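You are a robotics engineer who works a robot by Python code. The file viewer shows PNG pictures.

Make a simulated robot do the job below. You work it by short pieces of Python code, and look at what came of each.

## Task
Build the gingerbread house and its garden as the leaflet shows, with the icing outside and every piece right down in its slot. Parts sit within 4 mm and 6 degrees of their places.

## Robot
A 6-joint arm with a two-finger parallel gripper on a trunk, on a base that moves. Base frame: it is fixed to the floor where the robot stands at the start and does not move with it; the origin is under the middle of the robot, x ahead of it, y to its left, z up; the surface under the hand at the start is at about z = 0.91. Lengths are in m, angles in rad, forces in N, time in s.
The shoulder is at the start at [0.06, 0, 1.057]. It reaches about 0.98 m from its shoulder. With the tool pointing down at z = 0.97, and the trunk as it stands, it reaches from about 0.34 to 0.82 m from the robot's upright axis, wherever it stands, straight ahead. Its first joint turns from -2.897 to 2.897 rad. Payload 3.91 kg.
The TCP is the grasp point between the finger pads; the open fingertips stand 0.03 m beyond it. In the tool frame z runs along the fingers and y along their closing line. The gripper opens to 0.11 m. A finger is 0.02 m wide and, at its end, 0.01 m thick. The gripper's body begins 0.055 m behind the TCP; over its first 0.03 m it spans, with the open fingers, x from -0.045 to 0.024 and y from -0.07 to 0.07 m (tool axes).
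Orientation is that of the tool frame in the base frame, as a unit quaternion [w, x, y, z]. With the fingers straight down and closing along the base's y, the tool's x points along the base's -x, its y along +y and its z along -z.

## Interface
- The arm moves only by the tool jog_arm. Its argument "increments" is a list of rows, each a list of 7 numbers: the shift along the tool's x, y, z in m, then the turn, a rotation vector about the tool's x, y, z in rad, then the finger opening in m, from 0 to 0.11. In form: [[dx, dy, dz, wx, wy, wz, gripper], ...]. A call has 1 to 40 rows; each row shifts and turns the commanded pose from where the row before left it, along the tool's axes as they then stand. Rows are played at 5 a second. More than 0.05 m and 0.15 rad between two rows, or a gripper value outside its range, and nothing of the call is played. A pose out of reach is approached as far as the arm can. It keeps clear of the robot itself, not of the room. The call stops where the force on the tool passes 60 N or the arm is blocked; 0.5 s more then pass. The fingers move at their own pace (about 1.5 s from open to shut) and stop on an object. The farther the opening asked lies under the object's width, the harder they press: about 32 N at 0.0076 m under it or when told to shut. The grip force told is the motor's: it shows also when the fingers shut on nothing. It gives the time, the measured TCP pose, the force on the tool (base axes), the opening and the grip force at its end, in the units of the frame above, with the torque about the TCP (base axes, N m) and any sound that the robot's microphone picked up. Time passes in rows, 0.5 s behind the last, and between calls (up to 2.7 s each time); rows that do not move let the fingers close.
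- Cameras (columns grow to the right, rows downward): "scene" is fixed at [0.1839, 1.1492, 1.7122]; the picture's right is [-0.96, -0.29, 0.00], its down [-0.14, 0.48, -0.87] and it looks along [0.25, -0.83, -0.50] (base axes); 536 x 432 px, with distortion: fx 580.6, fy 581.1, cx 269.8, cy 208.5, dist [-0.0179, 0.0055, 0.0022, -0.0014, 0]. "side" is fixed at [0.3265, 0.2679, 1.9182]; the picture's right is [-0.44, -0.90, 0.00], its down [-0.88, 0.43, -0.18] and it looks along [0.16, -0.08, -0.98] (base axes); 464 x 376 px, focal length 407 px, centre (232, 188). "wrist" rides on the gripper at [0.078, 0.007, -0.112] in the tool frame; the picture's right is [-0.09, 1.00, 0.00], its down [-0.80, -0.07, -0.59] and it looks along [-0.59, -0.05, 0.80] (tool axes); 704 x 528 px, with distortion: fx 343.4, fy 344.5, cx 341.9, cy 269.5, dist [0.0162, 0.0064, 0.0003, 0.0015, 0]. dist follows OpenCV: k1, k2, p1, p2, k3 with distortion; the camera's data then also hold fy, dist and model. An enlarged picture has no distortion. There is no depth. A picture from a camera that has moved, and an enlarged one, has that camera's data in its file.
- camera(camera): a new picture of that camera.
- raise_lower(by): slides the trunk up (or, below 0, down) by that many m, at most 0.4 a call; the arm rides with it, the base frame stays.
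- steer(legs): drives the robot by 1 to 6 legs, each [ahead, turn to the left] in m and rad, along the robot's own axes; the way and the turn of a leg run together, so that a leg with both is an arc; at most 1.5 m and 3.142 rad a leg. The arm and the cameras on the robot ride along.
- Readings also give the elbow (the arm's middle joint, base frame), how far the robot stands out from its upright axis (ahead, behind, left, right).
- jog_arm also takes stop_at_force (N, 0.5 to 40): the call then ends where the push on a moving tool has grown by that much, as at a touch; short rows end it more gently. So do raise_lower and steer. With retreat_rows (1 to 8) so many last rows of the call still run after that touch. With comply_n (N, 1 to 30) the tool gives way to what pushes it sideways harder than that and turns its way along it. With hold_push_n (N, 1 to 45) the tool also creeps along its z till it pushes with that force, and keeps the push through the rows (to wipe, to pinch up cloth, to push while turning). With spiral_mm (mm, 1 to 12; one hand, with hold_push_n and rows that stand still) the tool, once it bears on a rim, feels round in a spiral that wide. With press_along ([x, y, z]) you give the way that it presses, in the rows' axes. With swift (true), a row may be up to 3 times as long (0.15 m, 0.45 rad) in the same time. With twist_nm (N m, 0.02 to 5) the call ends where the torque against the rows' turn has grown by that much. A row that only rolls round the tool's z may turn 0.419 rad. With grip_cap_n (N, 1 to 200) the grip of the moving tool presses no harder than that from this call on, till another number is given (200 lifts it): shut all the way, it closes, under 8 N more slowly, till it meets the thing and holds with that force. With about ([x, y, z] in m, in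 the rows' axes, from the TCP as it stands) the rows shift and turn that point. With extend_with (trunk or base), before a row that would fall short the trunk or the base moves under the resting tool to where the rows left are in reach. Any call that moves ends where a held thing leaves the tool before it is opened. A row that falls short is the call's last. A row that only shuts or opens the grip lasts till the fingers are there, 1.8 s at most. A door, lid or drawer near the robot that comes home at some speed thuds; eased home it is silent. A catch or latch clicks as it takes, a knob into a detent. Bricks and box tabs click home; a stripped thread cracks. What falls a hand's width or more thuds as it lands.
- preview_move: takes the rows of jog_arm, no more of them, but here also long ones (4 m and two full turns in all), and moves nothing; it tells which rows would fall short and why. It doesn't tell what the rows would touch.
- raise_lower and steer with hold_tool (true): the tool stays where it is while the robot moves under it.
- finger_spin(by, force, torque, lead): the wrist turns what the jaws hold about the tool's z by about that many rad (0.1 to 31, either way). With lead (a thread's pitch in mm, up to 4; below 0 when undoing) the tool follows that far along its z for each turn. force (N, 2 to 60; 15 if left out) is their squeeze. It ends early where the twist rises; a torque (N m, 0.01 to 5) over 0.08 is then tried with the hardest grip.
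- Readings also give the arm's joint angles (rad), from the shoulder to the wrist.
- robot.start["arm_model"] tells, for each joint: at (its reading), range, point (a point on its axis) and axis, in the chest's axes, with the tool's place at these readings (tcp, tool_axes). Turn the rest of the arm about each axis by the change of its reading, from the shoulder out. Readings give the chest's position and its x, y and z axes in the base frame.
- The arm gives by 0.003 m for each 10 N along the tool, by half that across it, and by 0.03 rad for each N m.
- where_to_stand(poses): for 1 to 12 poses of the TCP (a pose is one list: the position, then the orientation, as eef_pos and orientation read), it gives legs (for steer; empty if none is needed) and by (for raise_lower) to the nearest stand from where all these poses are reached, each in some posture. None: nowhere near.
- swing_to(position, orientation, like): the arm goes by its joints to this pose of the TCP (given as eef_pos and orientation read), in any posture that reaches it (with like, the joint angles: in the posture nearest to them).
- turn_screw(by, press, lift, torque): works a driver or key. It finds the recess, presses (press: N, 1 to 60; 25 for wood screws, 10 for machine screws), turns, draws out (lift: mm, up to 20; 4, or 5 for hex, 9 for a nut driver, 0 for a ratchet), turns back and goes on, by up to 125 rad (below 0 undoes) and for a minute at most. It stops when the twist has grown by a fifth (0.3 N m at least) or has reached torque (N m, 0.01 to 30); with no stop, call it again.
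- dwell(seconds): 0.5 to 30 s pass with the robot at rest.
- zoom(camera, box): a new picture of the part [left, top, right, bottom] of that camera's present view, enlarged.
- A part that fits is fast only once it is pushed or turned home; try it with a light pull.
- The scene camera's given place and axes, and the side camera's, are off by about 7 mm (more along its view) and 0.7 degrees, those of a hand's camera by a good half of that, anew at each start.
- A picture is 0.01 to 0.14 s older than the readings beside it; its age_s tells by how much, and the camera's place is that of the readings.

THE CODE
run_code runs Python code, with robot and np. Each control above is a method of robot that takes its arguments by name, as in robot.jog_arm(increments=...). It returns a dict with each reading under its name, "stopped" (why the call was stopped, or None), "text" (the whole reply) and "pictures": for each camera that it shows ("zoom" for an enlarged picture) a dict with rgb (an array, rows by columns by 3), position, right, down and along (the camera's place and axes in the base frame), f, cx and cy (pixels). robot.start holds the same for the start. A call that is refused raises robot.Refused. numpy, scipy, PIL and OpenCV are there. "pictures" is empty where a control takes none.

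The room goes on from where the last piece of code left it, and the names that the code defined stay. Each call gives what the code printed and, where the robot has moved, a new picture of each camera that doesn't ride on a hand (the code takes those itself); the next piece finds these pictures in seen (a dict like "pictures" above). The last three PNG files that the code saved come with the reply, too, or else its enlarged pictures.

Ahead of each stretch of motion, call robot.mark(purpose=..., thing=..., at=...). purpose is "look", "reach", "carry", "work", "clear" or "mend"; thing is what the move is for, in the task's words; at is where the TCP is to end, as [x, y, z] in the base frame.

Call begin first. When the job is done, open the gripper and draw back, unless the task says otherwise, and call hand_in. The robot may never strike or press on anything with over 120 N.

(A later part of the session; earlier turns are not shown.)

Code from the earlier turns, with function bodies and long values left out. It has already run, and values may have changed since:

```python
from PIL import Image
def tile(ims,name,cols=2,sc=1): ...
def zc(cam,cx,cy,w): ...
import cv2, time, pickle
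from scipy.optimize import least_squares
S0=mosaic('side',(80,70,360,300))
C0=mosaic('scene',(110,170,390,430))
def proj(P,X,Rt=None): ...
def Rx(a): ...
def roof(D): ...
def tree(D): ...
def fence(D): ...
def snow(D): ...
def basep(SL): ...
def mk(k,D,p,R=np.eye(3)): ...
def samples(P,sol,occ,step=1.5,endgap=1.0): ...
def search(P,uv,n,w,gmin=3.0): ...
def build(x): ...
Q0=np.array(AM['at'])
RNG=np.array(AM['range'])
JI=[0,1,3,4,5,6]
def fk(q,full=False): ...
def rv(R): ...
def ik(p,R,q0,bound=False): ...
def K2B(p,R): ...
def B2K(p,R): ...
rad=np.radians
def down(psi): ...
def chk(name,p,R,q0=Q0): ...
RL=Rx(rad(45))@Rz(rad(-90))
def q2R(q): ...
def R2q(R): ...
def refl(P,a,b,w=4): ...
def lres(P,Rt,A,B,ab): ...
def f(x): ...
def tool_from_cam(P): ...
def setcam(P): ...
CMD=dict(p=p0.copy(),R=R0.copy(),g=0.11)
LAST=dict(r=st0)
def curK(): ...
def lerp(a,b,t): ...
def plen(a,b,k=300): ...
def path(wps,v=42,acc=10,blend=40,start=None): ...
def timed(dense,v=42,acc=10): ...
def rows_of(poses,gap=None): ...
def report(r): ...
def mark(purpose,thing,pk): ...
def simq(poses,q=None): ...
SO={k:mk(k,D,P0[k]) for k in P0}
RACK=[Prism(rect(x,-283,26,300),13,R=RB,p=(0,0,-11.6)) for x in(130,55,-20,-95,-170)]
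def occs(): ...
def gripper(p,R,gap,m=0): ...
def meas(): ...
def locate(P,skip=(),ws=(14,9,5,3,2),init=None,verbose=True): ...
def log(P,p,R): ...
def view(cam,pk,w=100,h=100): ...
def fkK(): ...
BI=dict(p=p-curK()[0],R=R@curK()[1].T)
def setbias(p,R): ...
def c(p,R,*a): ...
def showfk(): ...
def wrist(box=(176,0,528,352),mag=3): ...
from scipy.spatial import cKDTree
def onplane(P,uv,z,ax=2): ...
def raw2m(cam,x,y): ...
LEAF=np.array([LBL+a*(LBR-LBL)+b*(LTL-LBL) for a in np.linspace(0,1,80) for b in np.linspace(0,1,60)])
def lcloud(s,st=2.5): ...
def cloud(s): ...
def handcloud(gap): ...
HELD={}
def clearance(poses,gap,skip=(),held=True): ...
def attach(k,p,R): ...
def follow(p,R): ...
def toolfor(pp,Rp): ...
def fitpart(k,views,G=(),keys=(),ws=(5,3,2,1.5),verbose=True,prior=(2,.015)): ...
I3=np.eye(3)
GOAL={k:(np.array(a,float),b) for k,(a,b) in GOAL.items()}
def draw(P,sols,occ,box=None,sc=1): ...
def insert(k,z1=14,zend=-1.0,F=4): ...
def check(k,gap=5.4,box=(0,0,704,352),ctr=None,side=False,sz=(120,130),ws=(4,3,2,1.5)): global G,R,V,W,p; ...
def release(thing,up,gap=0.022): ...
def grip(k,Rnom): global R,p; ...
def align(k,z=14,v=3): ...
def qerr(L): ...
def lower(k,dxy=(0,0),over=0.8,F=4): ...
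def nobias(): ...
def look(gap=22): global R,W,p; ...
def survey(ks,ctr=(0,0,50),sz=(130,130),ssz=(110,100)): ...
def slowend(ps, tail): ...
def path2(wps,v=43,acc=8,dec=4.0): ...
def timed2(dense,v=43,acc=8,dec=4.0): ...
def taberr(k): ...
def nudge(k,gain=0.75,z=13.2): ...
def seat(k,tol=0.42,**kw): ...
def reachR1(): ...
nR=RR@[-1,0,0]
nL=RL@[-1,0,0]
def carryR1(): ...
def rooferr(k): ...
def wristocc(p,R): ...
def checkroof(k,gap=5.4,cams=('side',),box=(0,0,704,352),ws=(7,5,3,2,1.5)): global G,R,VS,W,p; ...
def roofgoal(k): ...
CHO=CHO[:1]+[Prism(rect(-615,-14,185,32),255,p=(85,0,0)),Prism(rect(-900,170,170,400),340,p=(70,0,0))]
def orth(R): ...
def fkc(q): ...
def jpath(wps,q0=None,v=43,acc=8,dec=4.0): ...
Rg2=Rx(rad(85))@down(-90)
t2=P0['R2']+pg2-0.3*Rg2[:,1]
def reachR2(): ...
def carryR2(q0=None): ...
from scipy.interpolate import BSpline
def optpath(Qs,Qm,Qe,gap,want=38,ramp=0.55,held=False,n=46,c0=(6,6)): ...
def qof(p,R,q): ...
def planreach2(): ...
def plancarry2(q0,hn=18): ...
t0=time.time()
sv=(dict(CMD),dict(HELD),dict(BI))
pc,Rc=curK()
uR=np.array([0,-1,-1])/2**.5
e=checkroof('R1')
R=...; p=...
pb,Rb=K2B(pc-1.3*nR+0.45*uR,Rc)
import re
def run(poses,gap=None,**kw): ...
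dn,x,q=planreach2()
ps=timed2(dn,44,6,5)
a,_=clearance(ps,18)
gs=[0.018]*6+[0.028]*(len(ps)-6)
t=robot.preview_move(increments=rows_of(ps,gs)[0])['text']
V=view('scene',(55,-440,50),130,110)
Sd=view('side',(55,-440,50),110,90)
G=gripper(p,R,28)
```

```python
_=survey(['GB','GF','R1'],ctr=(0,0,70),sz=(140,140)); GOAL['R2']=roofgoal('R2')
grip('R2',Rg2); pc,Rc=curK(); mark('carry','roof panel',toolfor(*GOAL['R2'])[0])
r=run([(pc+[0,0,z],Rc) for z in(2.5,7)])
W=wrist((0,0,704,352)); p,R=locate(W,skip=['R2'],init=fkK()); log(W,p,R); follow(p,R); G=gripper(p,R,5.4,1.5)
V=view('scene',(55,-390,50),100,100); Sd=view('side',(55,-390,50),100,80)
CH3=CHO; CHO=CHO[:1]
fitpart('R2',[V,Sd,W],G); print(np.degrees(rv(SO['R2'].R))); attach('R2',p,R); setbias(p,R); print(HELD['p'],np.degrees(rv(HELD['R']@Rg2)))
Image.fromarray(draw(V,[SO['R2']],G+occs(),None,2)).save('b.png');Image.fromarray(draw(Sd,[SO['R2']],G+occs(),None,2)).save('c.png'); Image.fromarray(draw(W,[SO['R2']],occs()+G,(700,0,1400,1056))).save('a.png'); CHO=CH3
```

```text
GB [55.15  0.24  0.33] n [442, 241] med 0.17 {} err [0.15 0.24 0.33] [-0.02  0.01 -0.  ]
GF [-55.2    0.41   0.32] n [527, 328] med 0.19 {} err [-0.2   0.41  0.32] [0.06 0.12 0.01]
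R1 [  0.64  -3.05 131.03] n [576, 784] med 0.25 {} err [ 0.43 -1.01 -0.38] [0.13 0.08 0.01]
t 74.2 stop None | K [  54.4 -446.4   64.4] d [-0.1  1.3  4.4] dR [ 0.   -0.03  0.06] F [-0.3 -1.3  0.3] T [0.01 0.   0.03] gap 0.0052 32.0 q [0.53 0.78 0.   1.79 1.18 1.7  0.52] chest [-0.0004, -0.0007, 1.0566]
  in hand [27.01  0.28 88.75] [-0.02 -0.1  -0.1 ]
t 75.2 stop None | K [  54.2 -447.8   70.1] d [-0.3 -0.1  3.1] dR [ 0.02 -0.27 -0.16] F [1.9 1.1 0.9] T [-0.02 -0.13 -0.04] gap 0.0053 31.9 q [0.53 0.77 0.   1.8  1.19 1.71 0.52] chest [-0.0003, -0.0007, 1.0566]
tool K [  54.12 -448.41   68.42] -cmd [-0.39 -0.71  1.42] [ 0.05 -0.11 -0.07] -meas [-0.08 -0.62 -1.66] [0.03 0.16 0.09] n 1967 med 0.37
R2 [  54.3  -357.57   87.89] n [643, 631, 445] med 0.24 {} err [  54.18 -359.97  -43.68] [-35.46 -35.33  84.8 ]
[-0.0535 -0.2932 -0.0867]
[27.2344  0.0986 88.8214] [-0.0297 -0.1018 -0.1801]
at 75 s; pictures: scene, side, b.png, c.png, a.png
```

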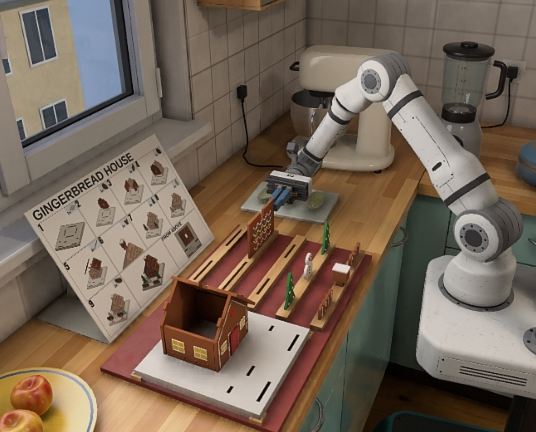

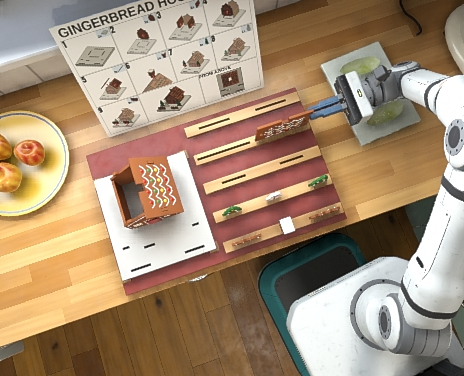

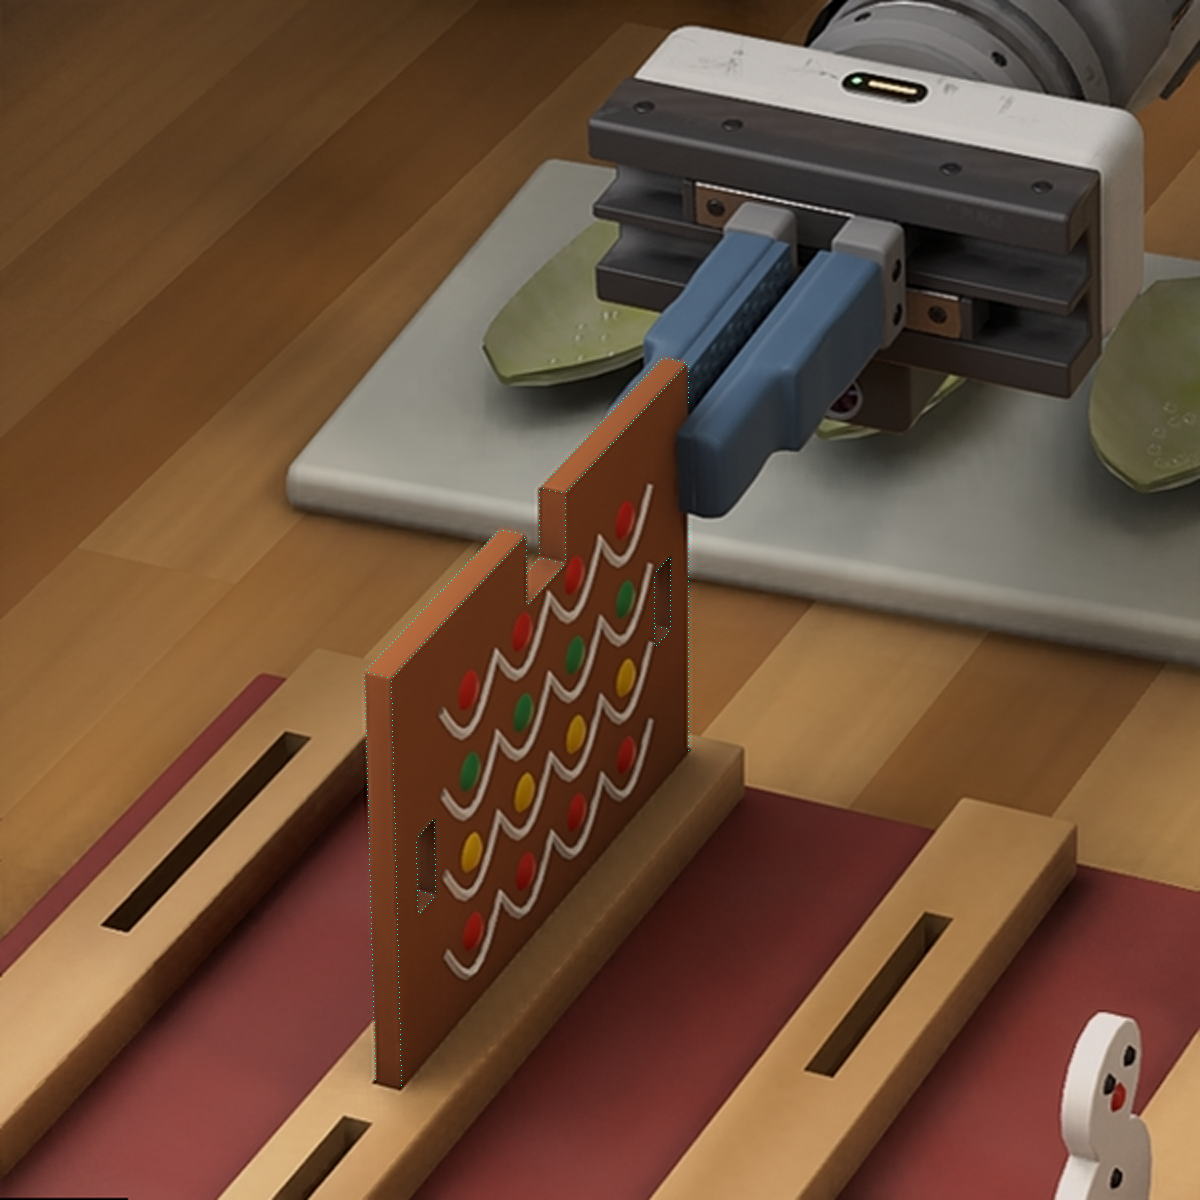

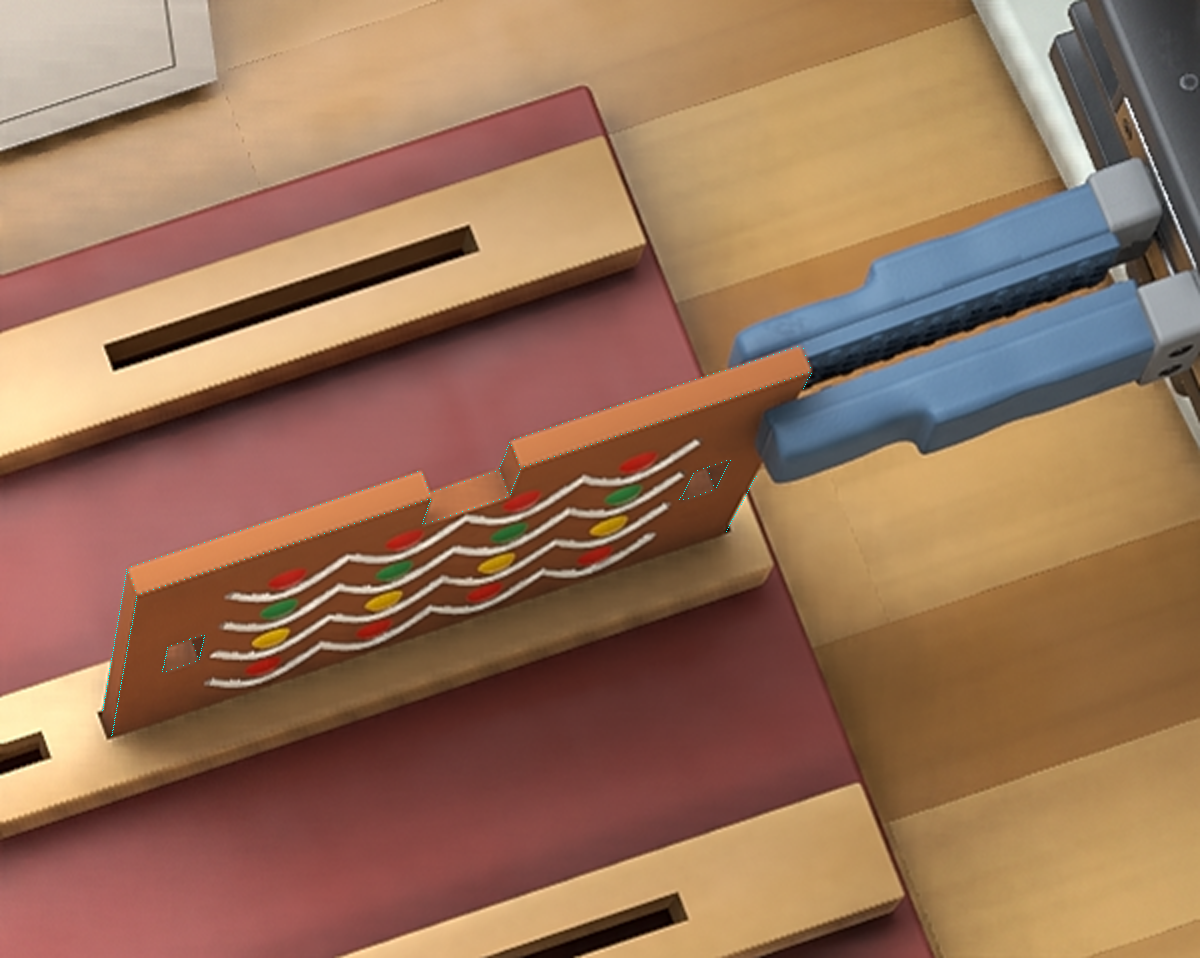

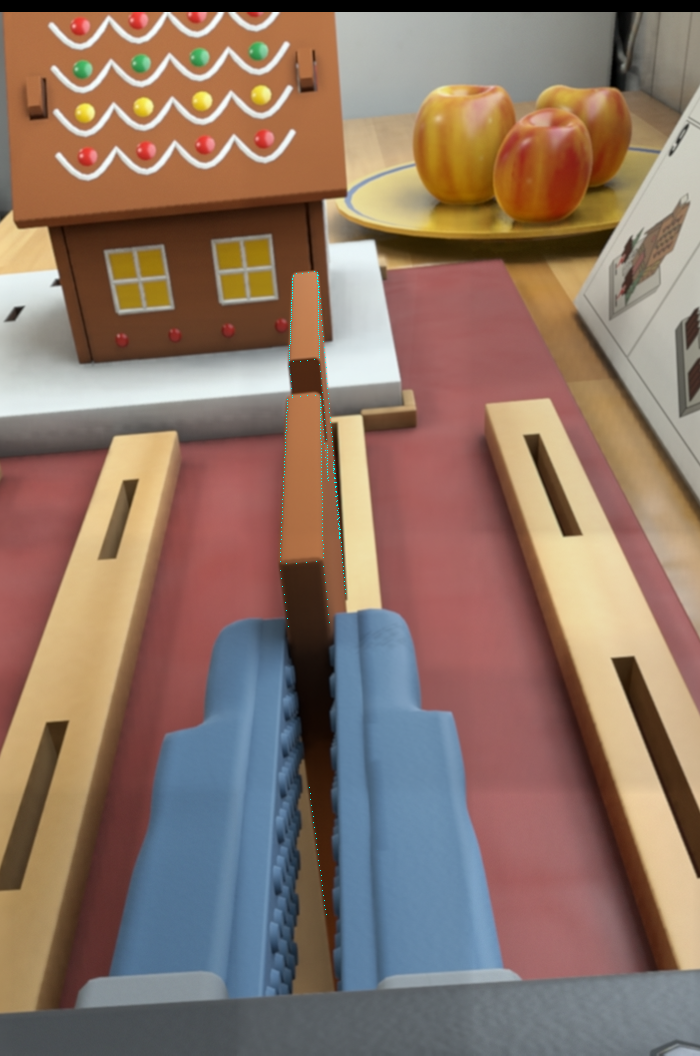

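```python
BI.update(p=np.array([0,-0.3,0.8]),R=I3)
def plancarry2(q0,hn=16):
    pc,Rc=curK(); q=qof(pc,Rc,q0); g=GOAL['R2'][0]; qe=qof(*c(*toolfor(g+hn*nL,RL)),[-1.13,.6,0,2,-1.86,1.33,.27])
    Qs=[q,qof(pc+[0.5,0,20],Rc,q),qof(pc+[0.5,0,72],Rc,q)]; Qe=[qof(*c(*toolfor(g+(hn+55)*nL+[0,0,15],RL)),qe),qof(*c(*toolfor(g+(hn+15)*nL,RL)),qe),qe]
    Qm=[[-0.16,0.38,0,1.34,0.23,1.75,0.26],[-0.83,0.44,0,1.29,-0.59,1.63,0.38]]
    return optpath(Qs,Qm,Qe,6,held=True,c0=(0,8))+(qe,)
dn,x,q2=plancarry2(LAST['r']['joint angles']); ps=timed2(dn,43.5,7,5); assert simq(ps)>0.1; a,b=clearance(ps,6); print(np.array([p_-curK()[0] for p_,_ in ps[:4]]).round(1))
t=robot.preview_move(increments=rows_of(ps)[0])['text']; print(t); assert 'every row' in t and min(b[3:-4])>=22
r=run(ps); showfk(); e=checkroof('R2',cams=('scene','side'))
```

```text
rows 40 min margin 0.26 max dq 0.11
hand [30, 40, 58, 79, 98, 99, 99, 99, 99, 99, 99, 99, 99, 99, 99, 99, 99, 99, 99, 99, 99, 99, 99, 99, 99, 99, 91, 82, 73, 66, 62, 59, 53, 49, 42, 35, 19, 11, 7, 6]
part [0, 6, 21, 33, 41, 47, 44, 41, 40, 39, 38, 38, 39, 41, 45, 50, 53, 57, 62, 70, 78, 86, 96, 99, 92, 83, 73, 61, 49, 39, 33, 33, 35, 38, 38, 33, 23, 12, 7, 6]
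[[ 0.2 -0.   3.4]
 [ 0.5  0.3 13.6]
 [ 0.4  4.  30.3]
 [-1.2 15.  48.6]]
every row is in reach
t 83.5 stop None | K [-91.4  28.4 130.3] d [-0.7  0.5  1.9] dR [-0.11  0.01  0.21] F [-0.5 -0.4 -0.1] T [-0.02  0.08 -0.01] gap 0.0053 31.7 q [-1.13  0.57  0.    1.99 -1.86  1.32  0.24] chest [-0.0005, -0.0006, 1.0566]
  fk [-90.44  27.74 128.86] -cmd [ 0.27 -0.2   0.51] [ 0.03 -0.05  0.07]
tool K [-91.18  27.39 127.87] -cmd [-0.47 -0.54 -0.49] [ 0.08 -0.17  0.03] -meas [ 0.24 -1.   -2.41] [ 0.19 -0.18 -0.18] n 797 med 0.44
R2 [  0.23  13.5  142.09] n [708, 757, 465] med 0.24 {} err [ 0.11 11.1  10.52] [0.19 0.01 0.07]
  in hand [27.45 -0.07 89.42]
hole-lug (x, down-slope, normal): front [ 0.12  0.37 15.43] back [ 0.03  0.47 15.49]
at 84 s; pictures: scene, side, a.png, b.png, c.png
```

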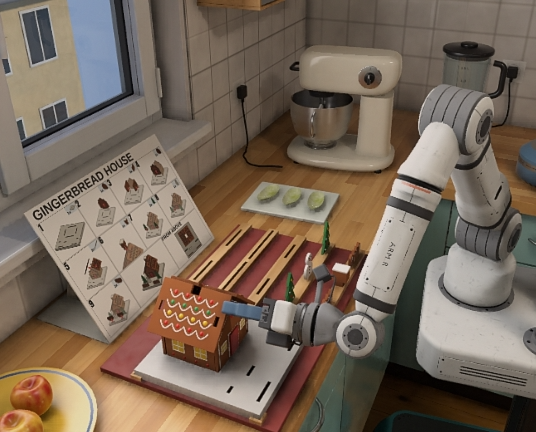

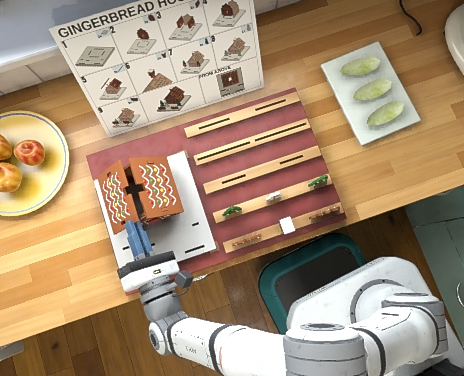

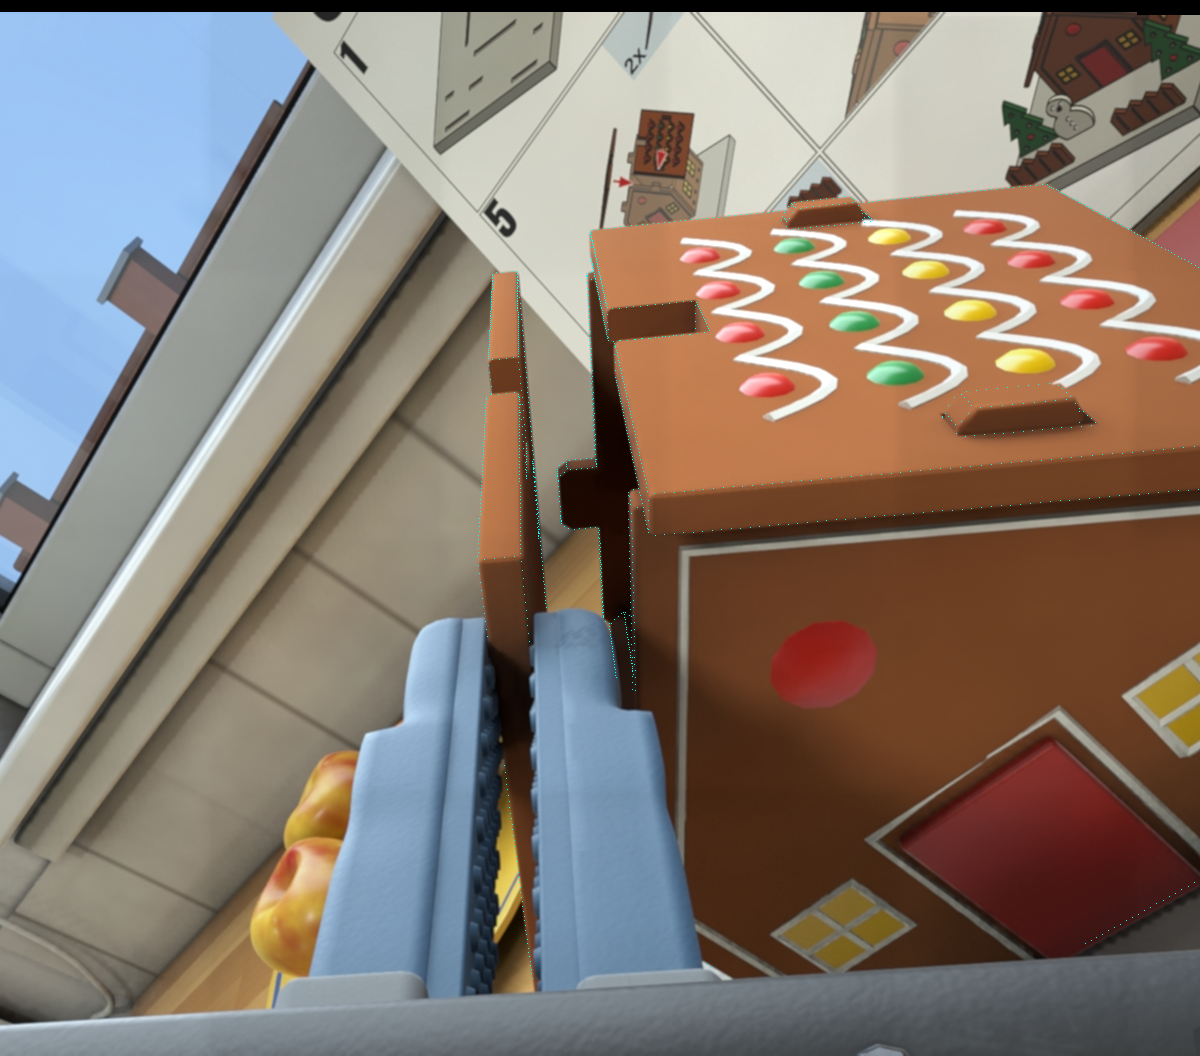

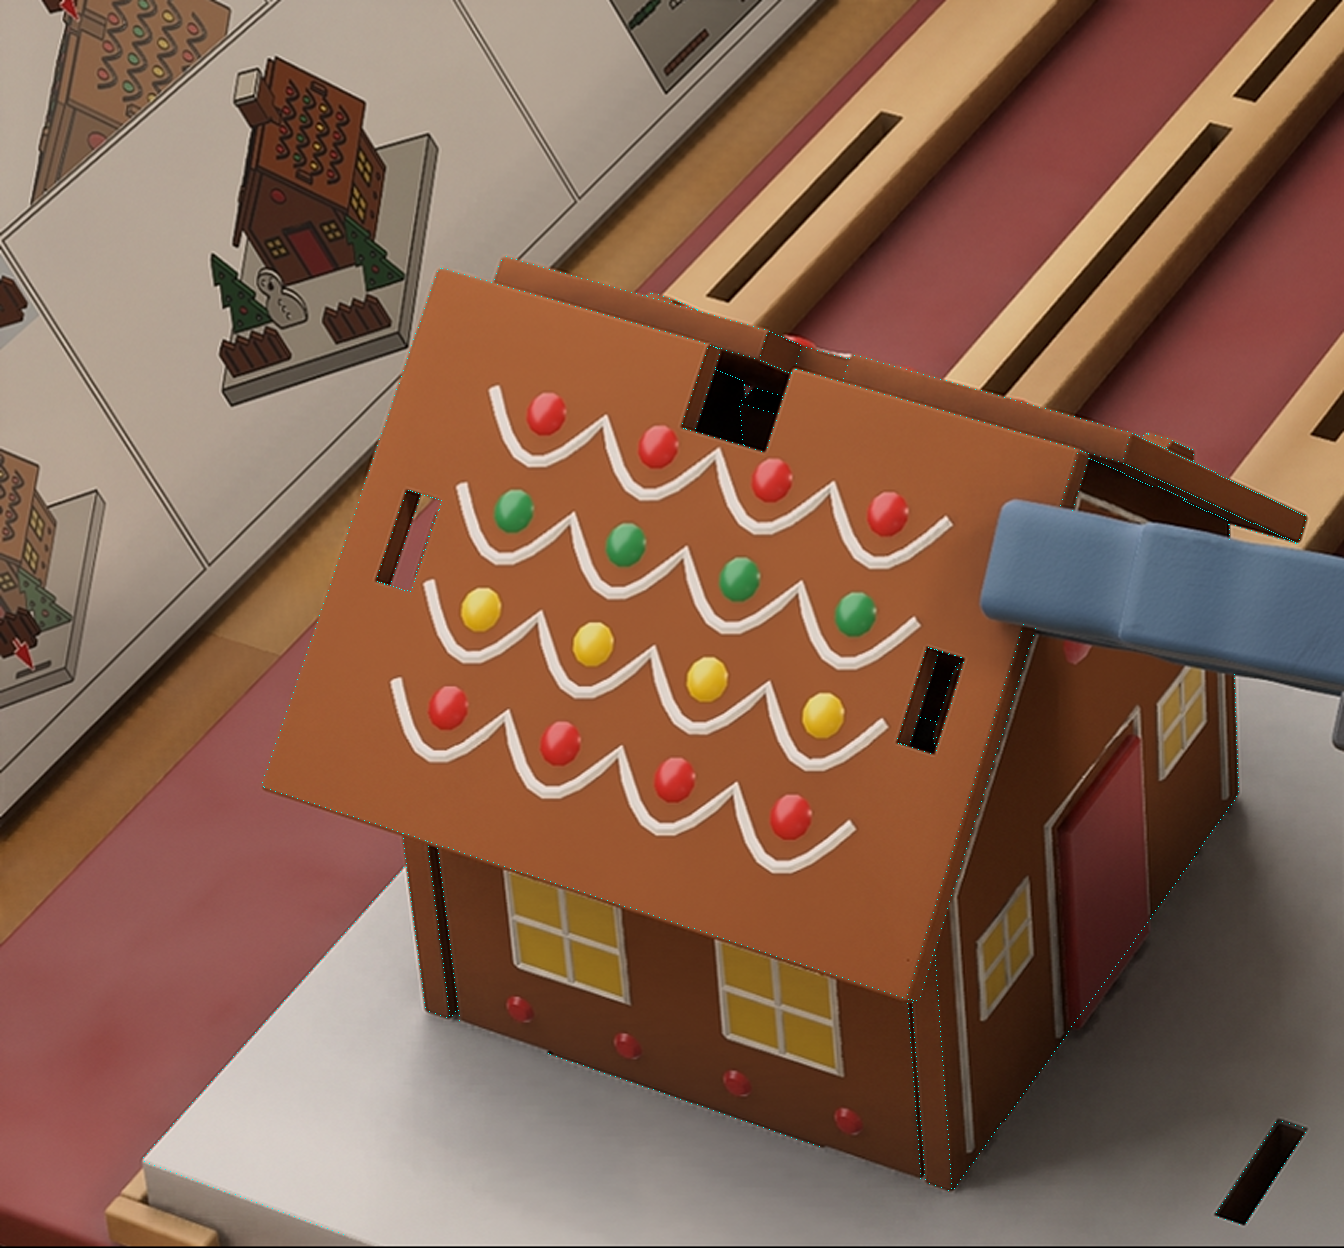

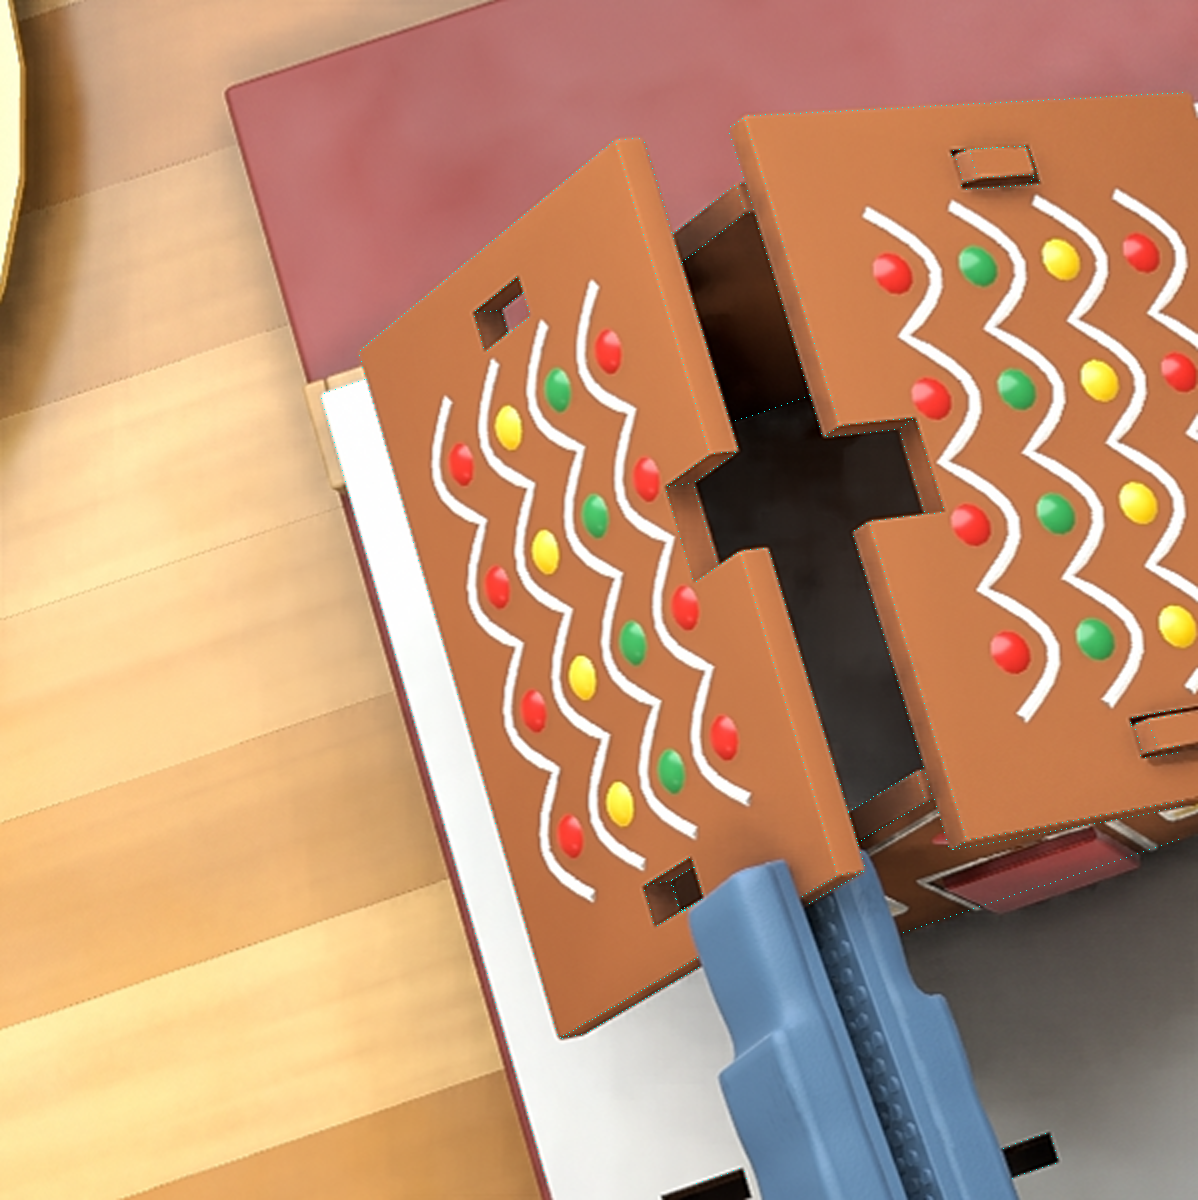

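```python
pc,Rc=curK()
r=run([(pc+[-0.15,0,0]-h*nL,Rc) for h in (1.5,3.6,5.4,7,9,11,13,14.4,15.3)],stop_at_force=3); e=checkroof('R2',cams=('scene','side'))
```

```text
t 85.8 stop None | K [-90.1  17.3 120.2] d [0.8 0.2 2.6] dR [ 0.15 -0.01  0.1 ] F [-0.3  0.3 -0.5] T [-0.05  0.04 -0.04] gap 0.0053 32.0 q [-1.13  0.58  0.    2.03 -1.87  1.33  0.28] chest [-0.0006, -0.0006, 1.0566]
tool K [-90.05  16.87 118.38] -cmd [ 0.81 -0.25  0.84] [-0.    0.02 -0.15] -meas [ 0.03 -0.4  -1.8 ] [-0.15  0.04 -0.25] n 680 med 0.52
R2 [  0.75   2.51 132.47] n [677, 722, 395] med 0.35 {} err [0.64 0.12 0.9 ] [0.33 0.11 0.03]
  in hand [27.65 -0.05 88.8 ]
hole-lug (x, down-slope, normal): front [ 0.6  -0.63  1.06] back [ 0.51 -0.45  0.94]
at 86 s; pictures: scene, side, a.png, b.png, c.png
```

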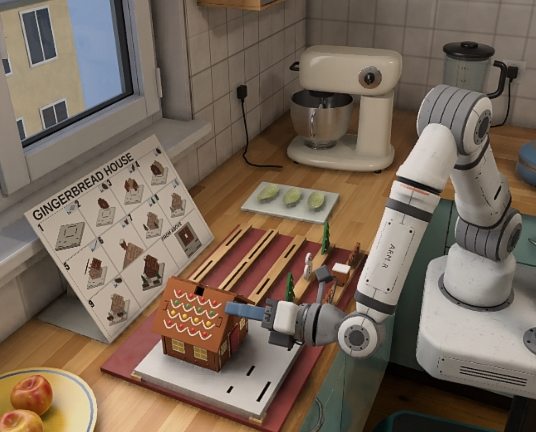

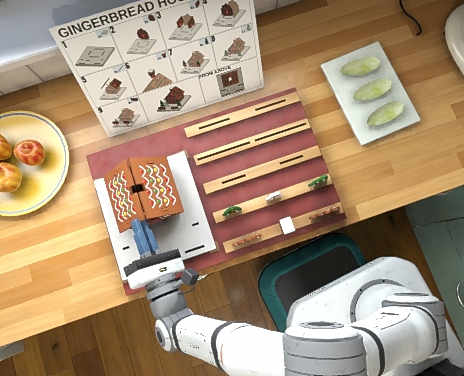

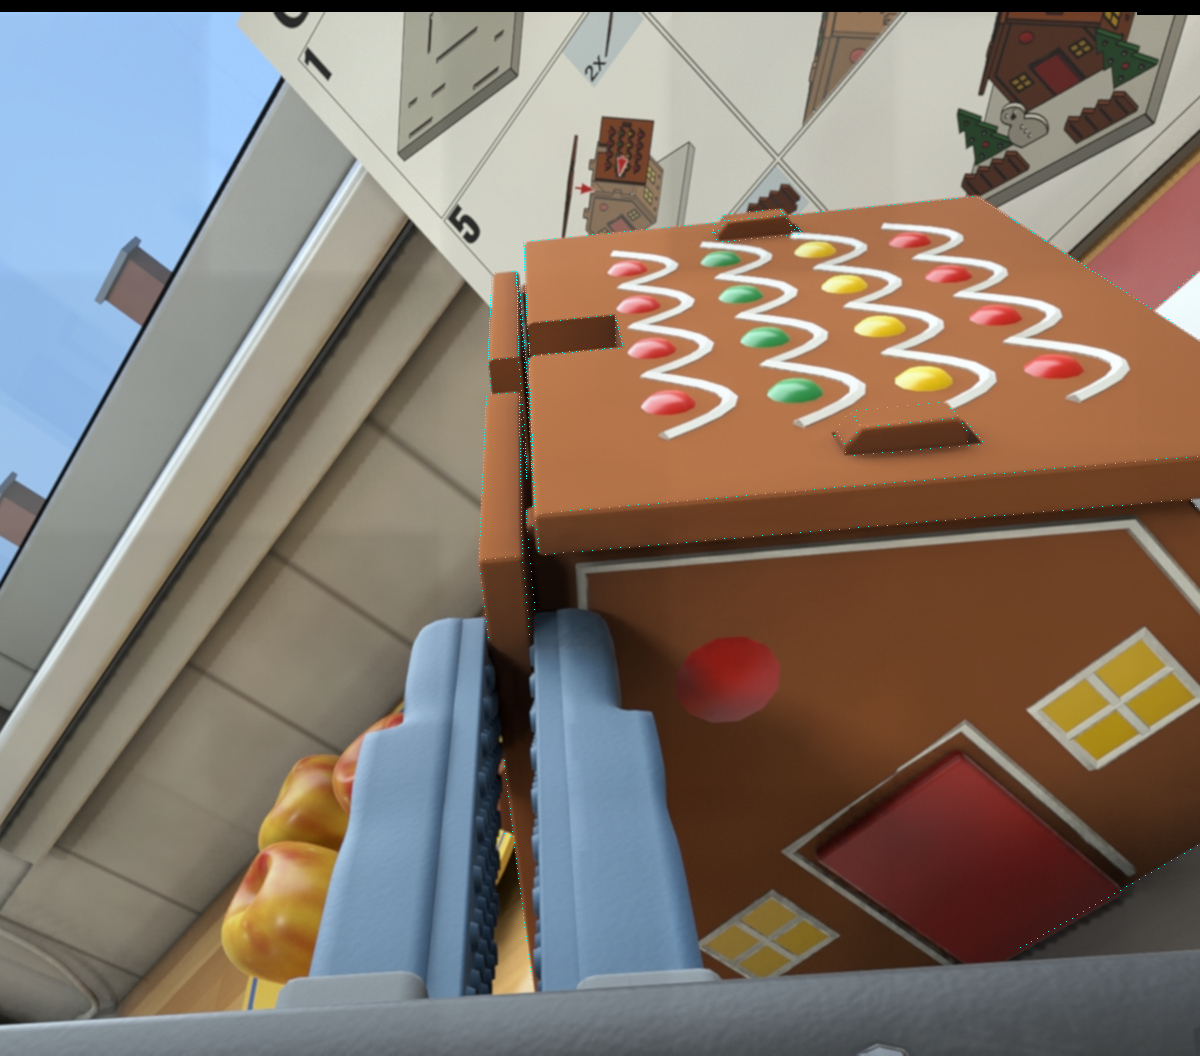

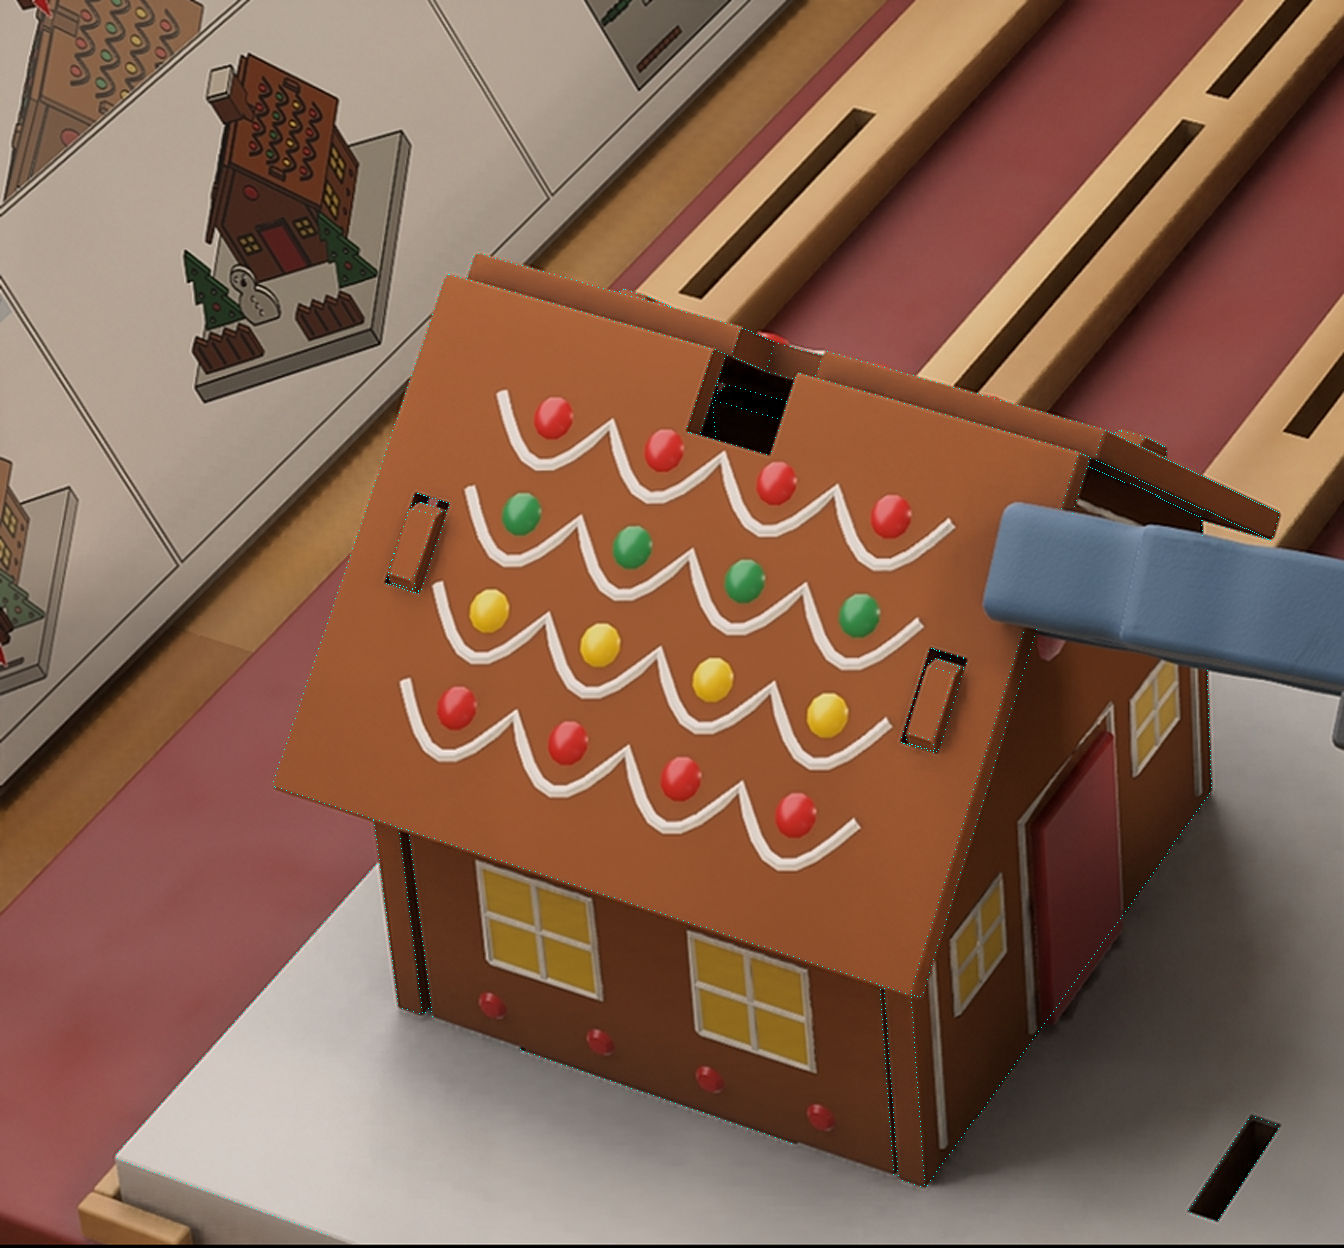

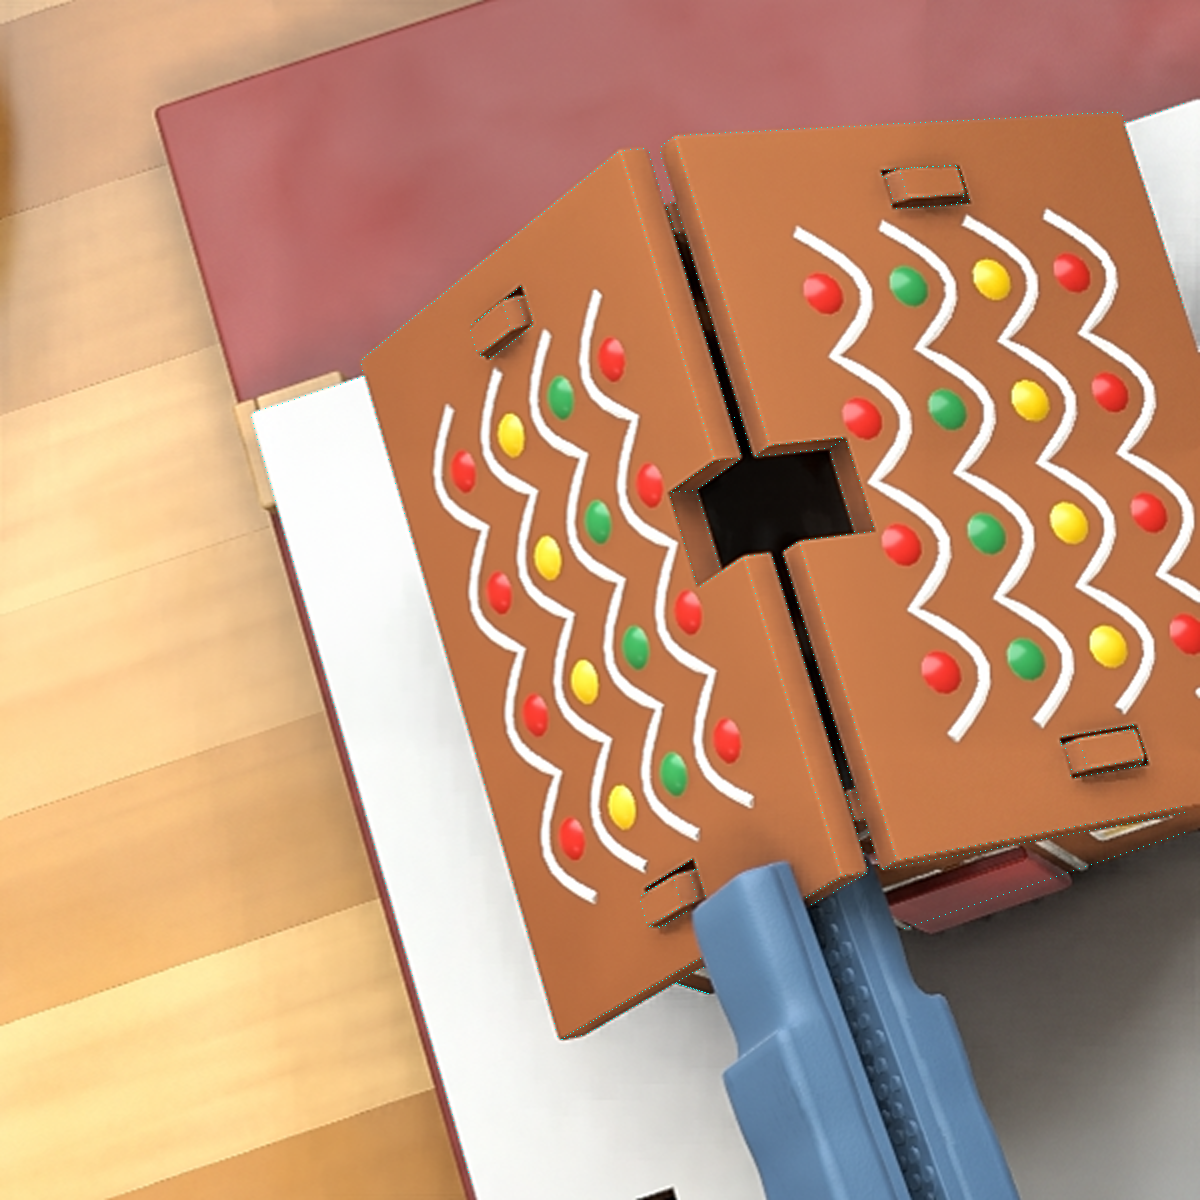

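```python
release('roof panel',[-40,0,0],0.016)
W=wrist((0,0,704,352)); p,R=locate(W,skip=['R2'],init=fkK()); G=gripper(p,R,16,1.5)
VS=[view('scene',(0,0,90),140,130),view('side',(0,0,100),110,100)]
fitpart('R2',VS+[W],G); rooferr('R2'); fitpart('R1',VS+[W],G); rooferr('R1')
Image.fromarray(draw(VS[1],SO.values(),occs()+G,None,1.8)).save('a.png')
u1=proj(C0,np.array([-170,-288,20])/1000); u2=proj(S0,np.array([-170,-288,20])/1000); print(u1,u2)
tile([draw(C0,[],[],(1310,540,1470,720),5),draw(S0,[],[],(1160,850,1320,1030),5)],'b.png')
tile([zc('side',164,55,22),zc('side',151,73,22),zc('side',172,89,22),zc('scene',124,221,22)],'c.png')
```

```text
t 86.6 stop None | K [-89.7  17.6 119.9] d [1.1 0.5 2.3] dR [-0.12  0.07  0.06] F [ 0.4  0.2 -0.7] T [-0.01  0.01 -0.02] gap 0.0161 0.0 q [-1.12  0.58  0.    2.03 -1.87  1.33  0.28] chest [-0.0005, -0.0006, 1.0566]
tool K [-89.47  17.5  117.95] -cmd [1.39 0.38 0.41] [-0.01  0.06 -0.26] -meas [ 0.25 -0.13 -1.92] [ 0.11 -0.01 -0.32] n 705 med 0.43
R2 [  0.99   3.26 131.1 ] n [642, 708, 464] med 0.28 {} err [ 0.88  0.86 -0.47] [0.15 0.06 0.  ]
hole-lug (x, down-slope, normal): front [0.88 0.91 0.46] back [0.79 0.99 0.36]
R1 [  0.74  -2.96 131.11] n [566, 804, 655] med 0.29 {} err [ 0.53 -0.92 -0.29] [ 0.08  0.15 -0.11]
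hole-lug (x, down-slope, normal): front [0.52 0.93 0.43] back [0.43 1.29 0.38]
[1387.6521  619.4958] [1243.4469  933.9768]
at 87 s; pictures: scene, side, a.png, b.png, c.png
```

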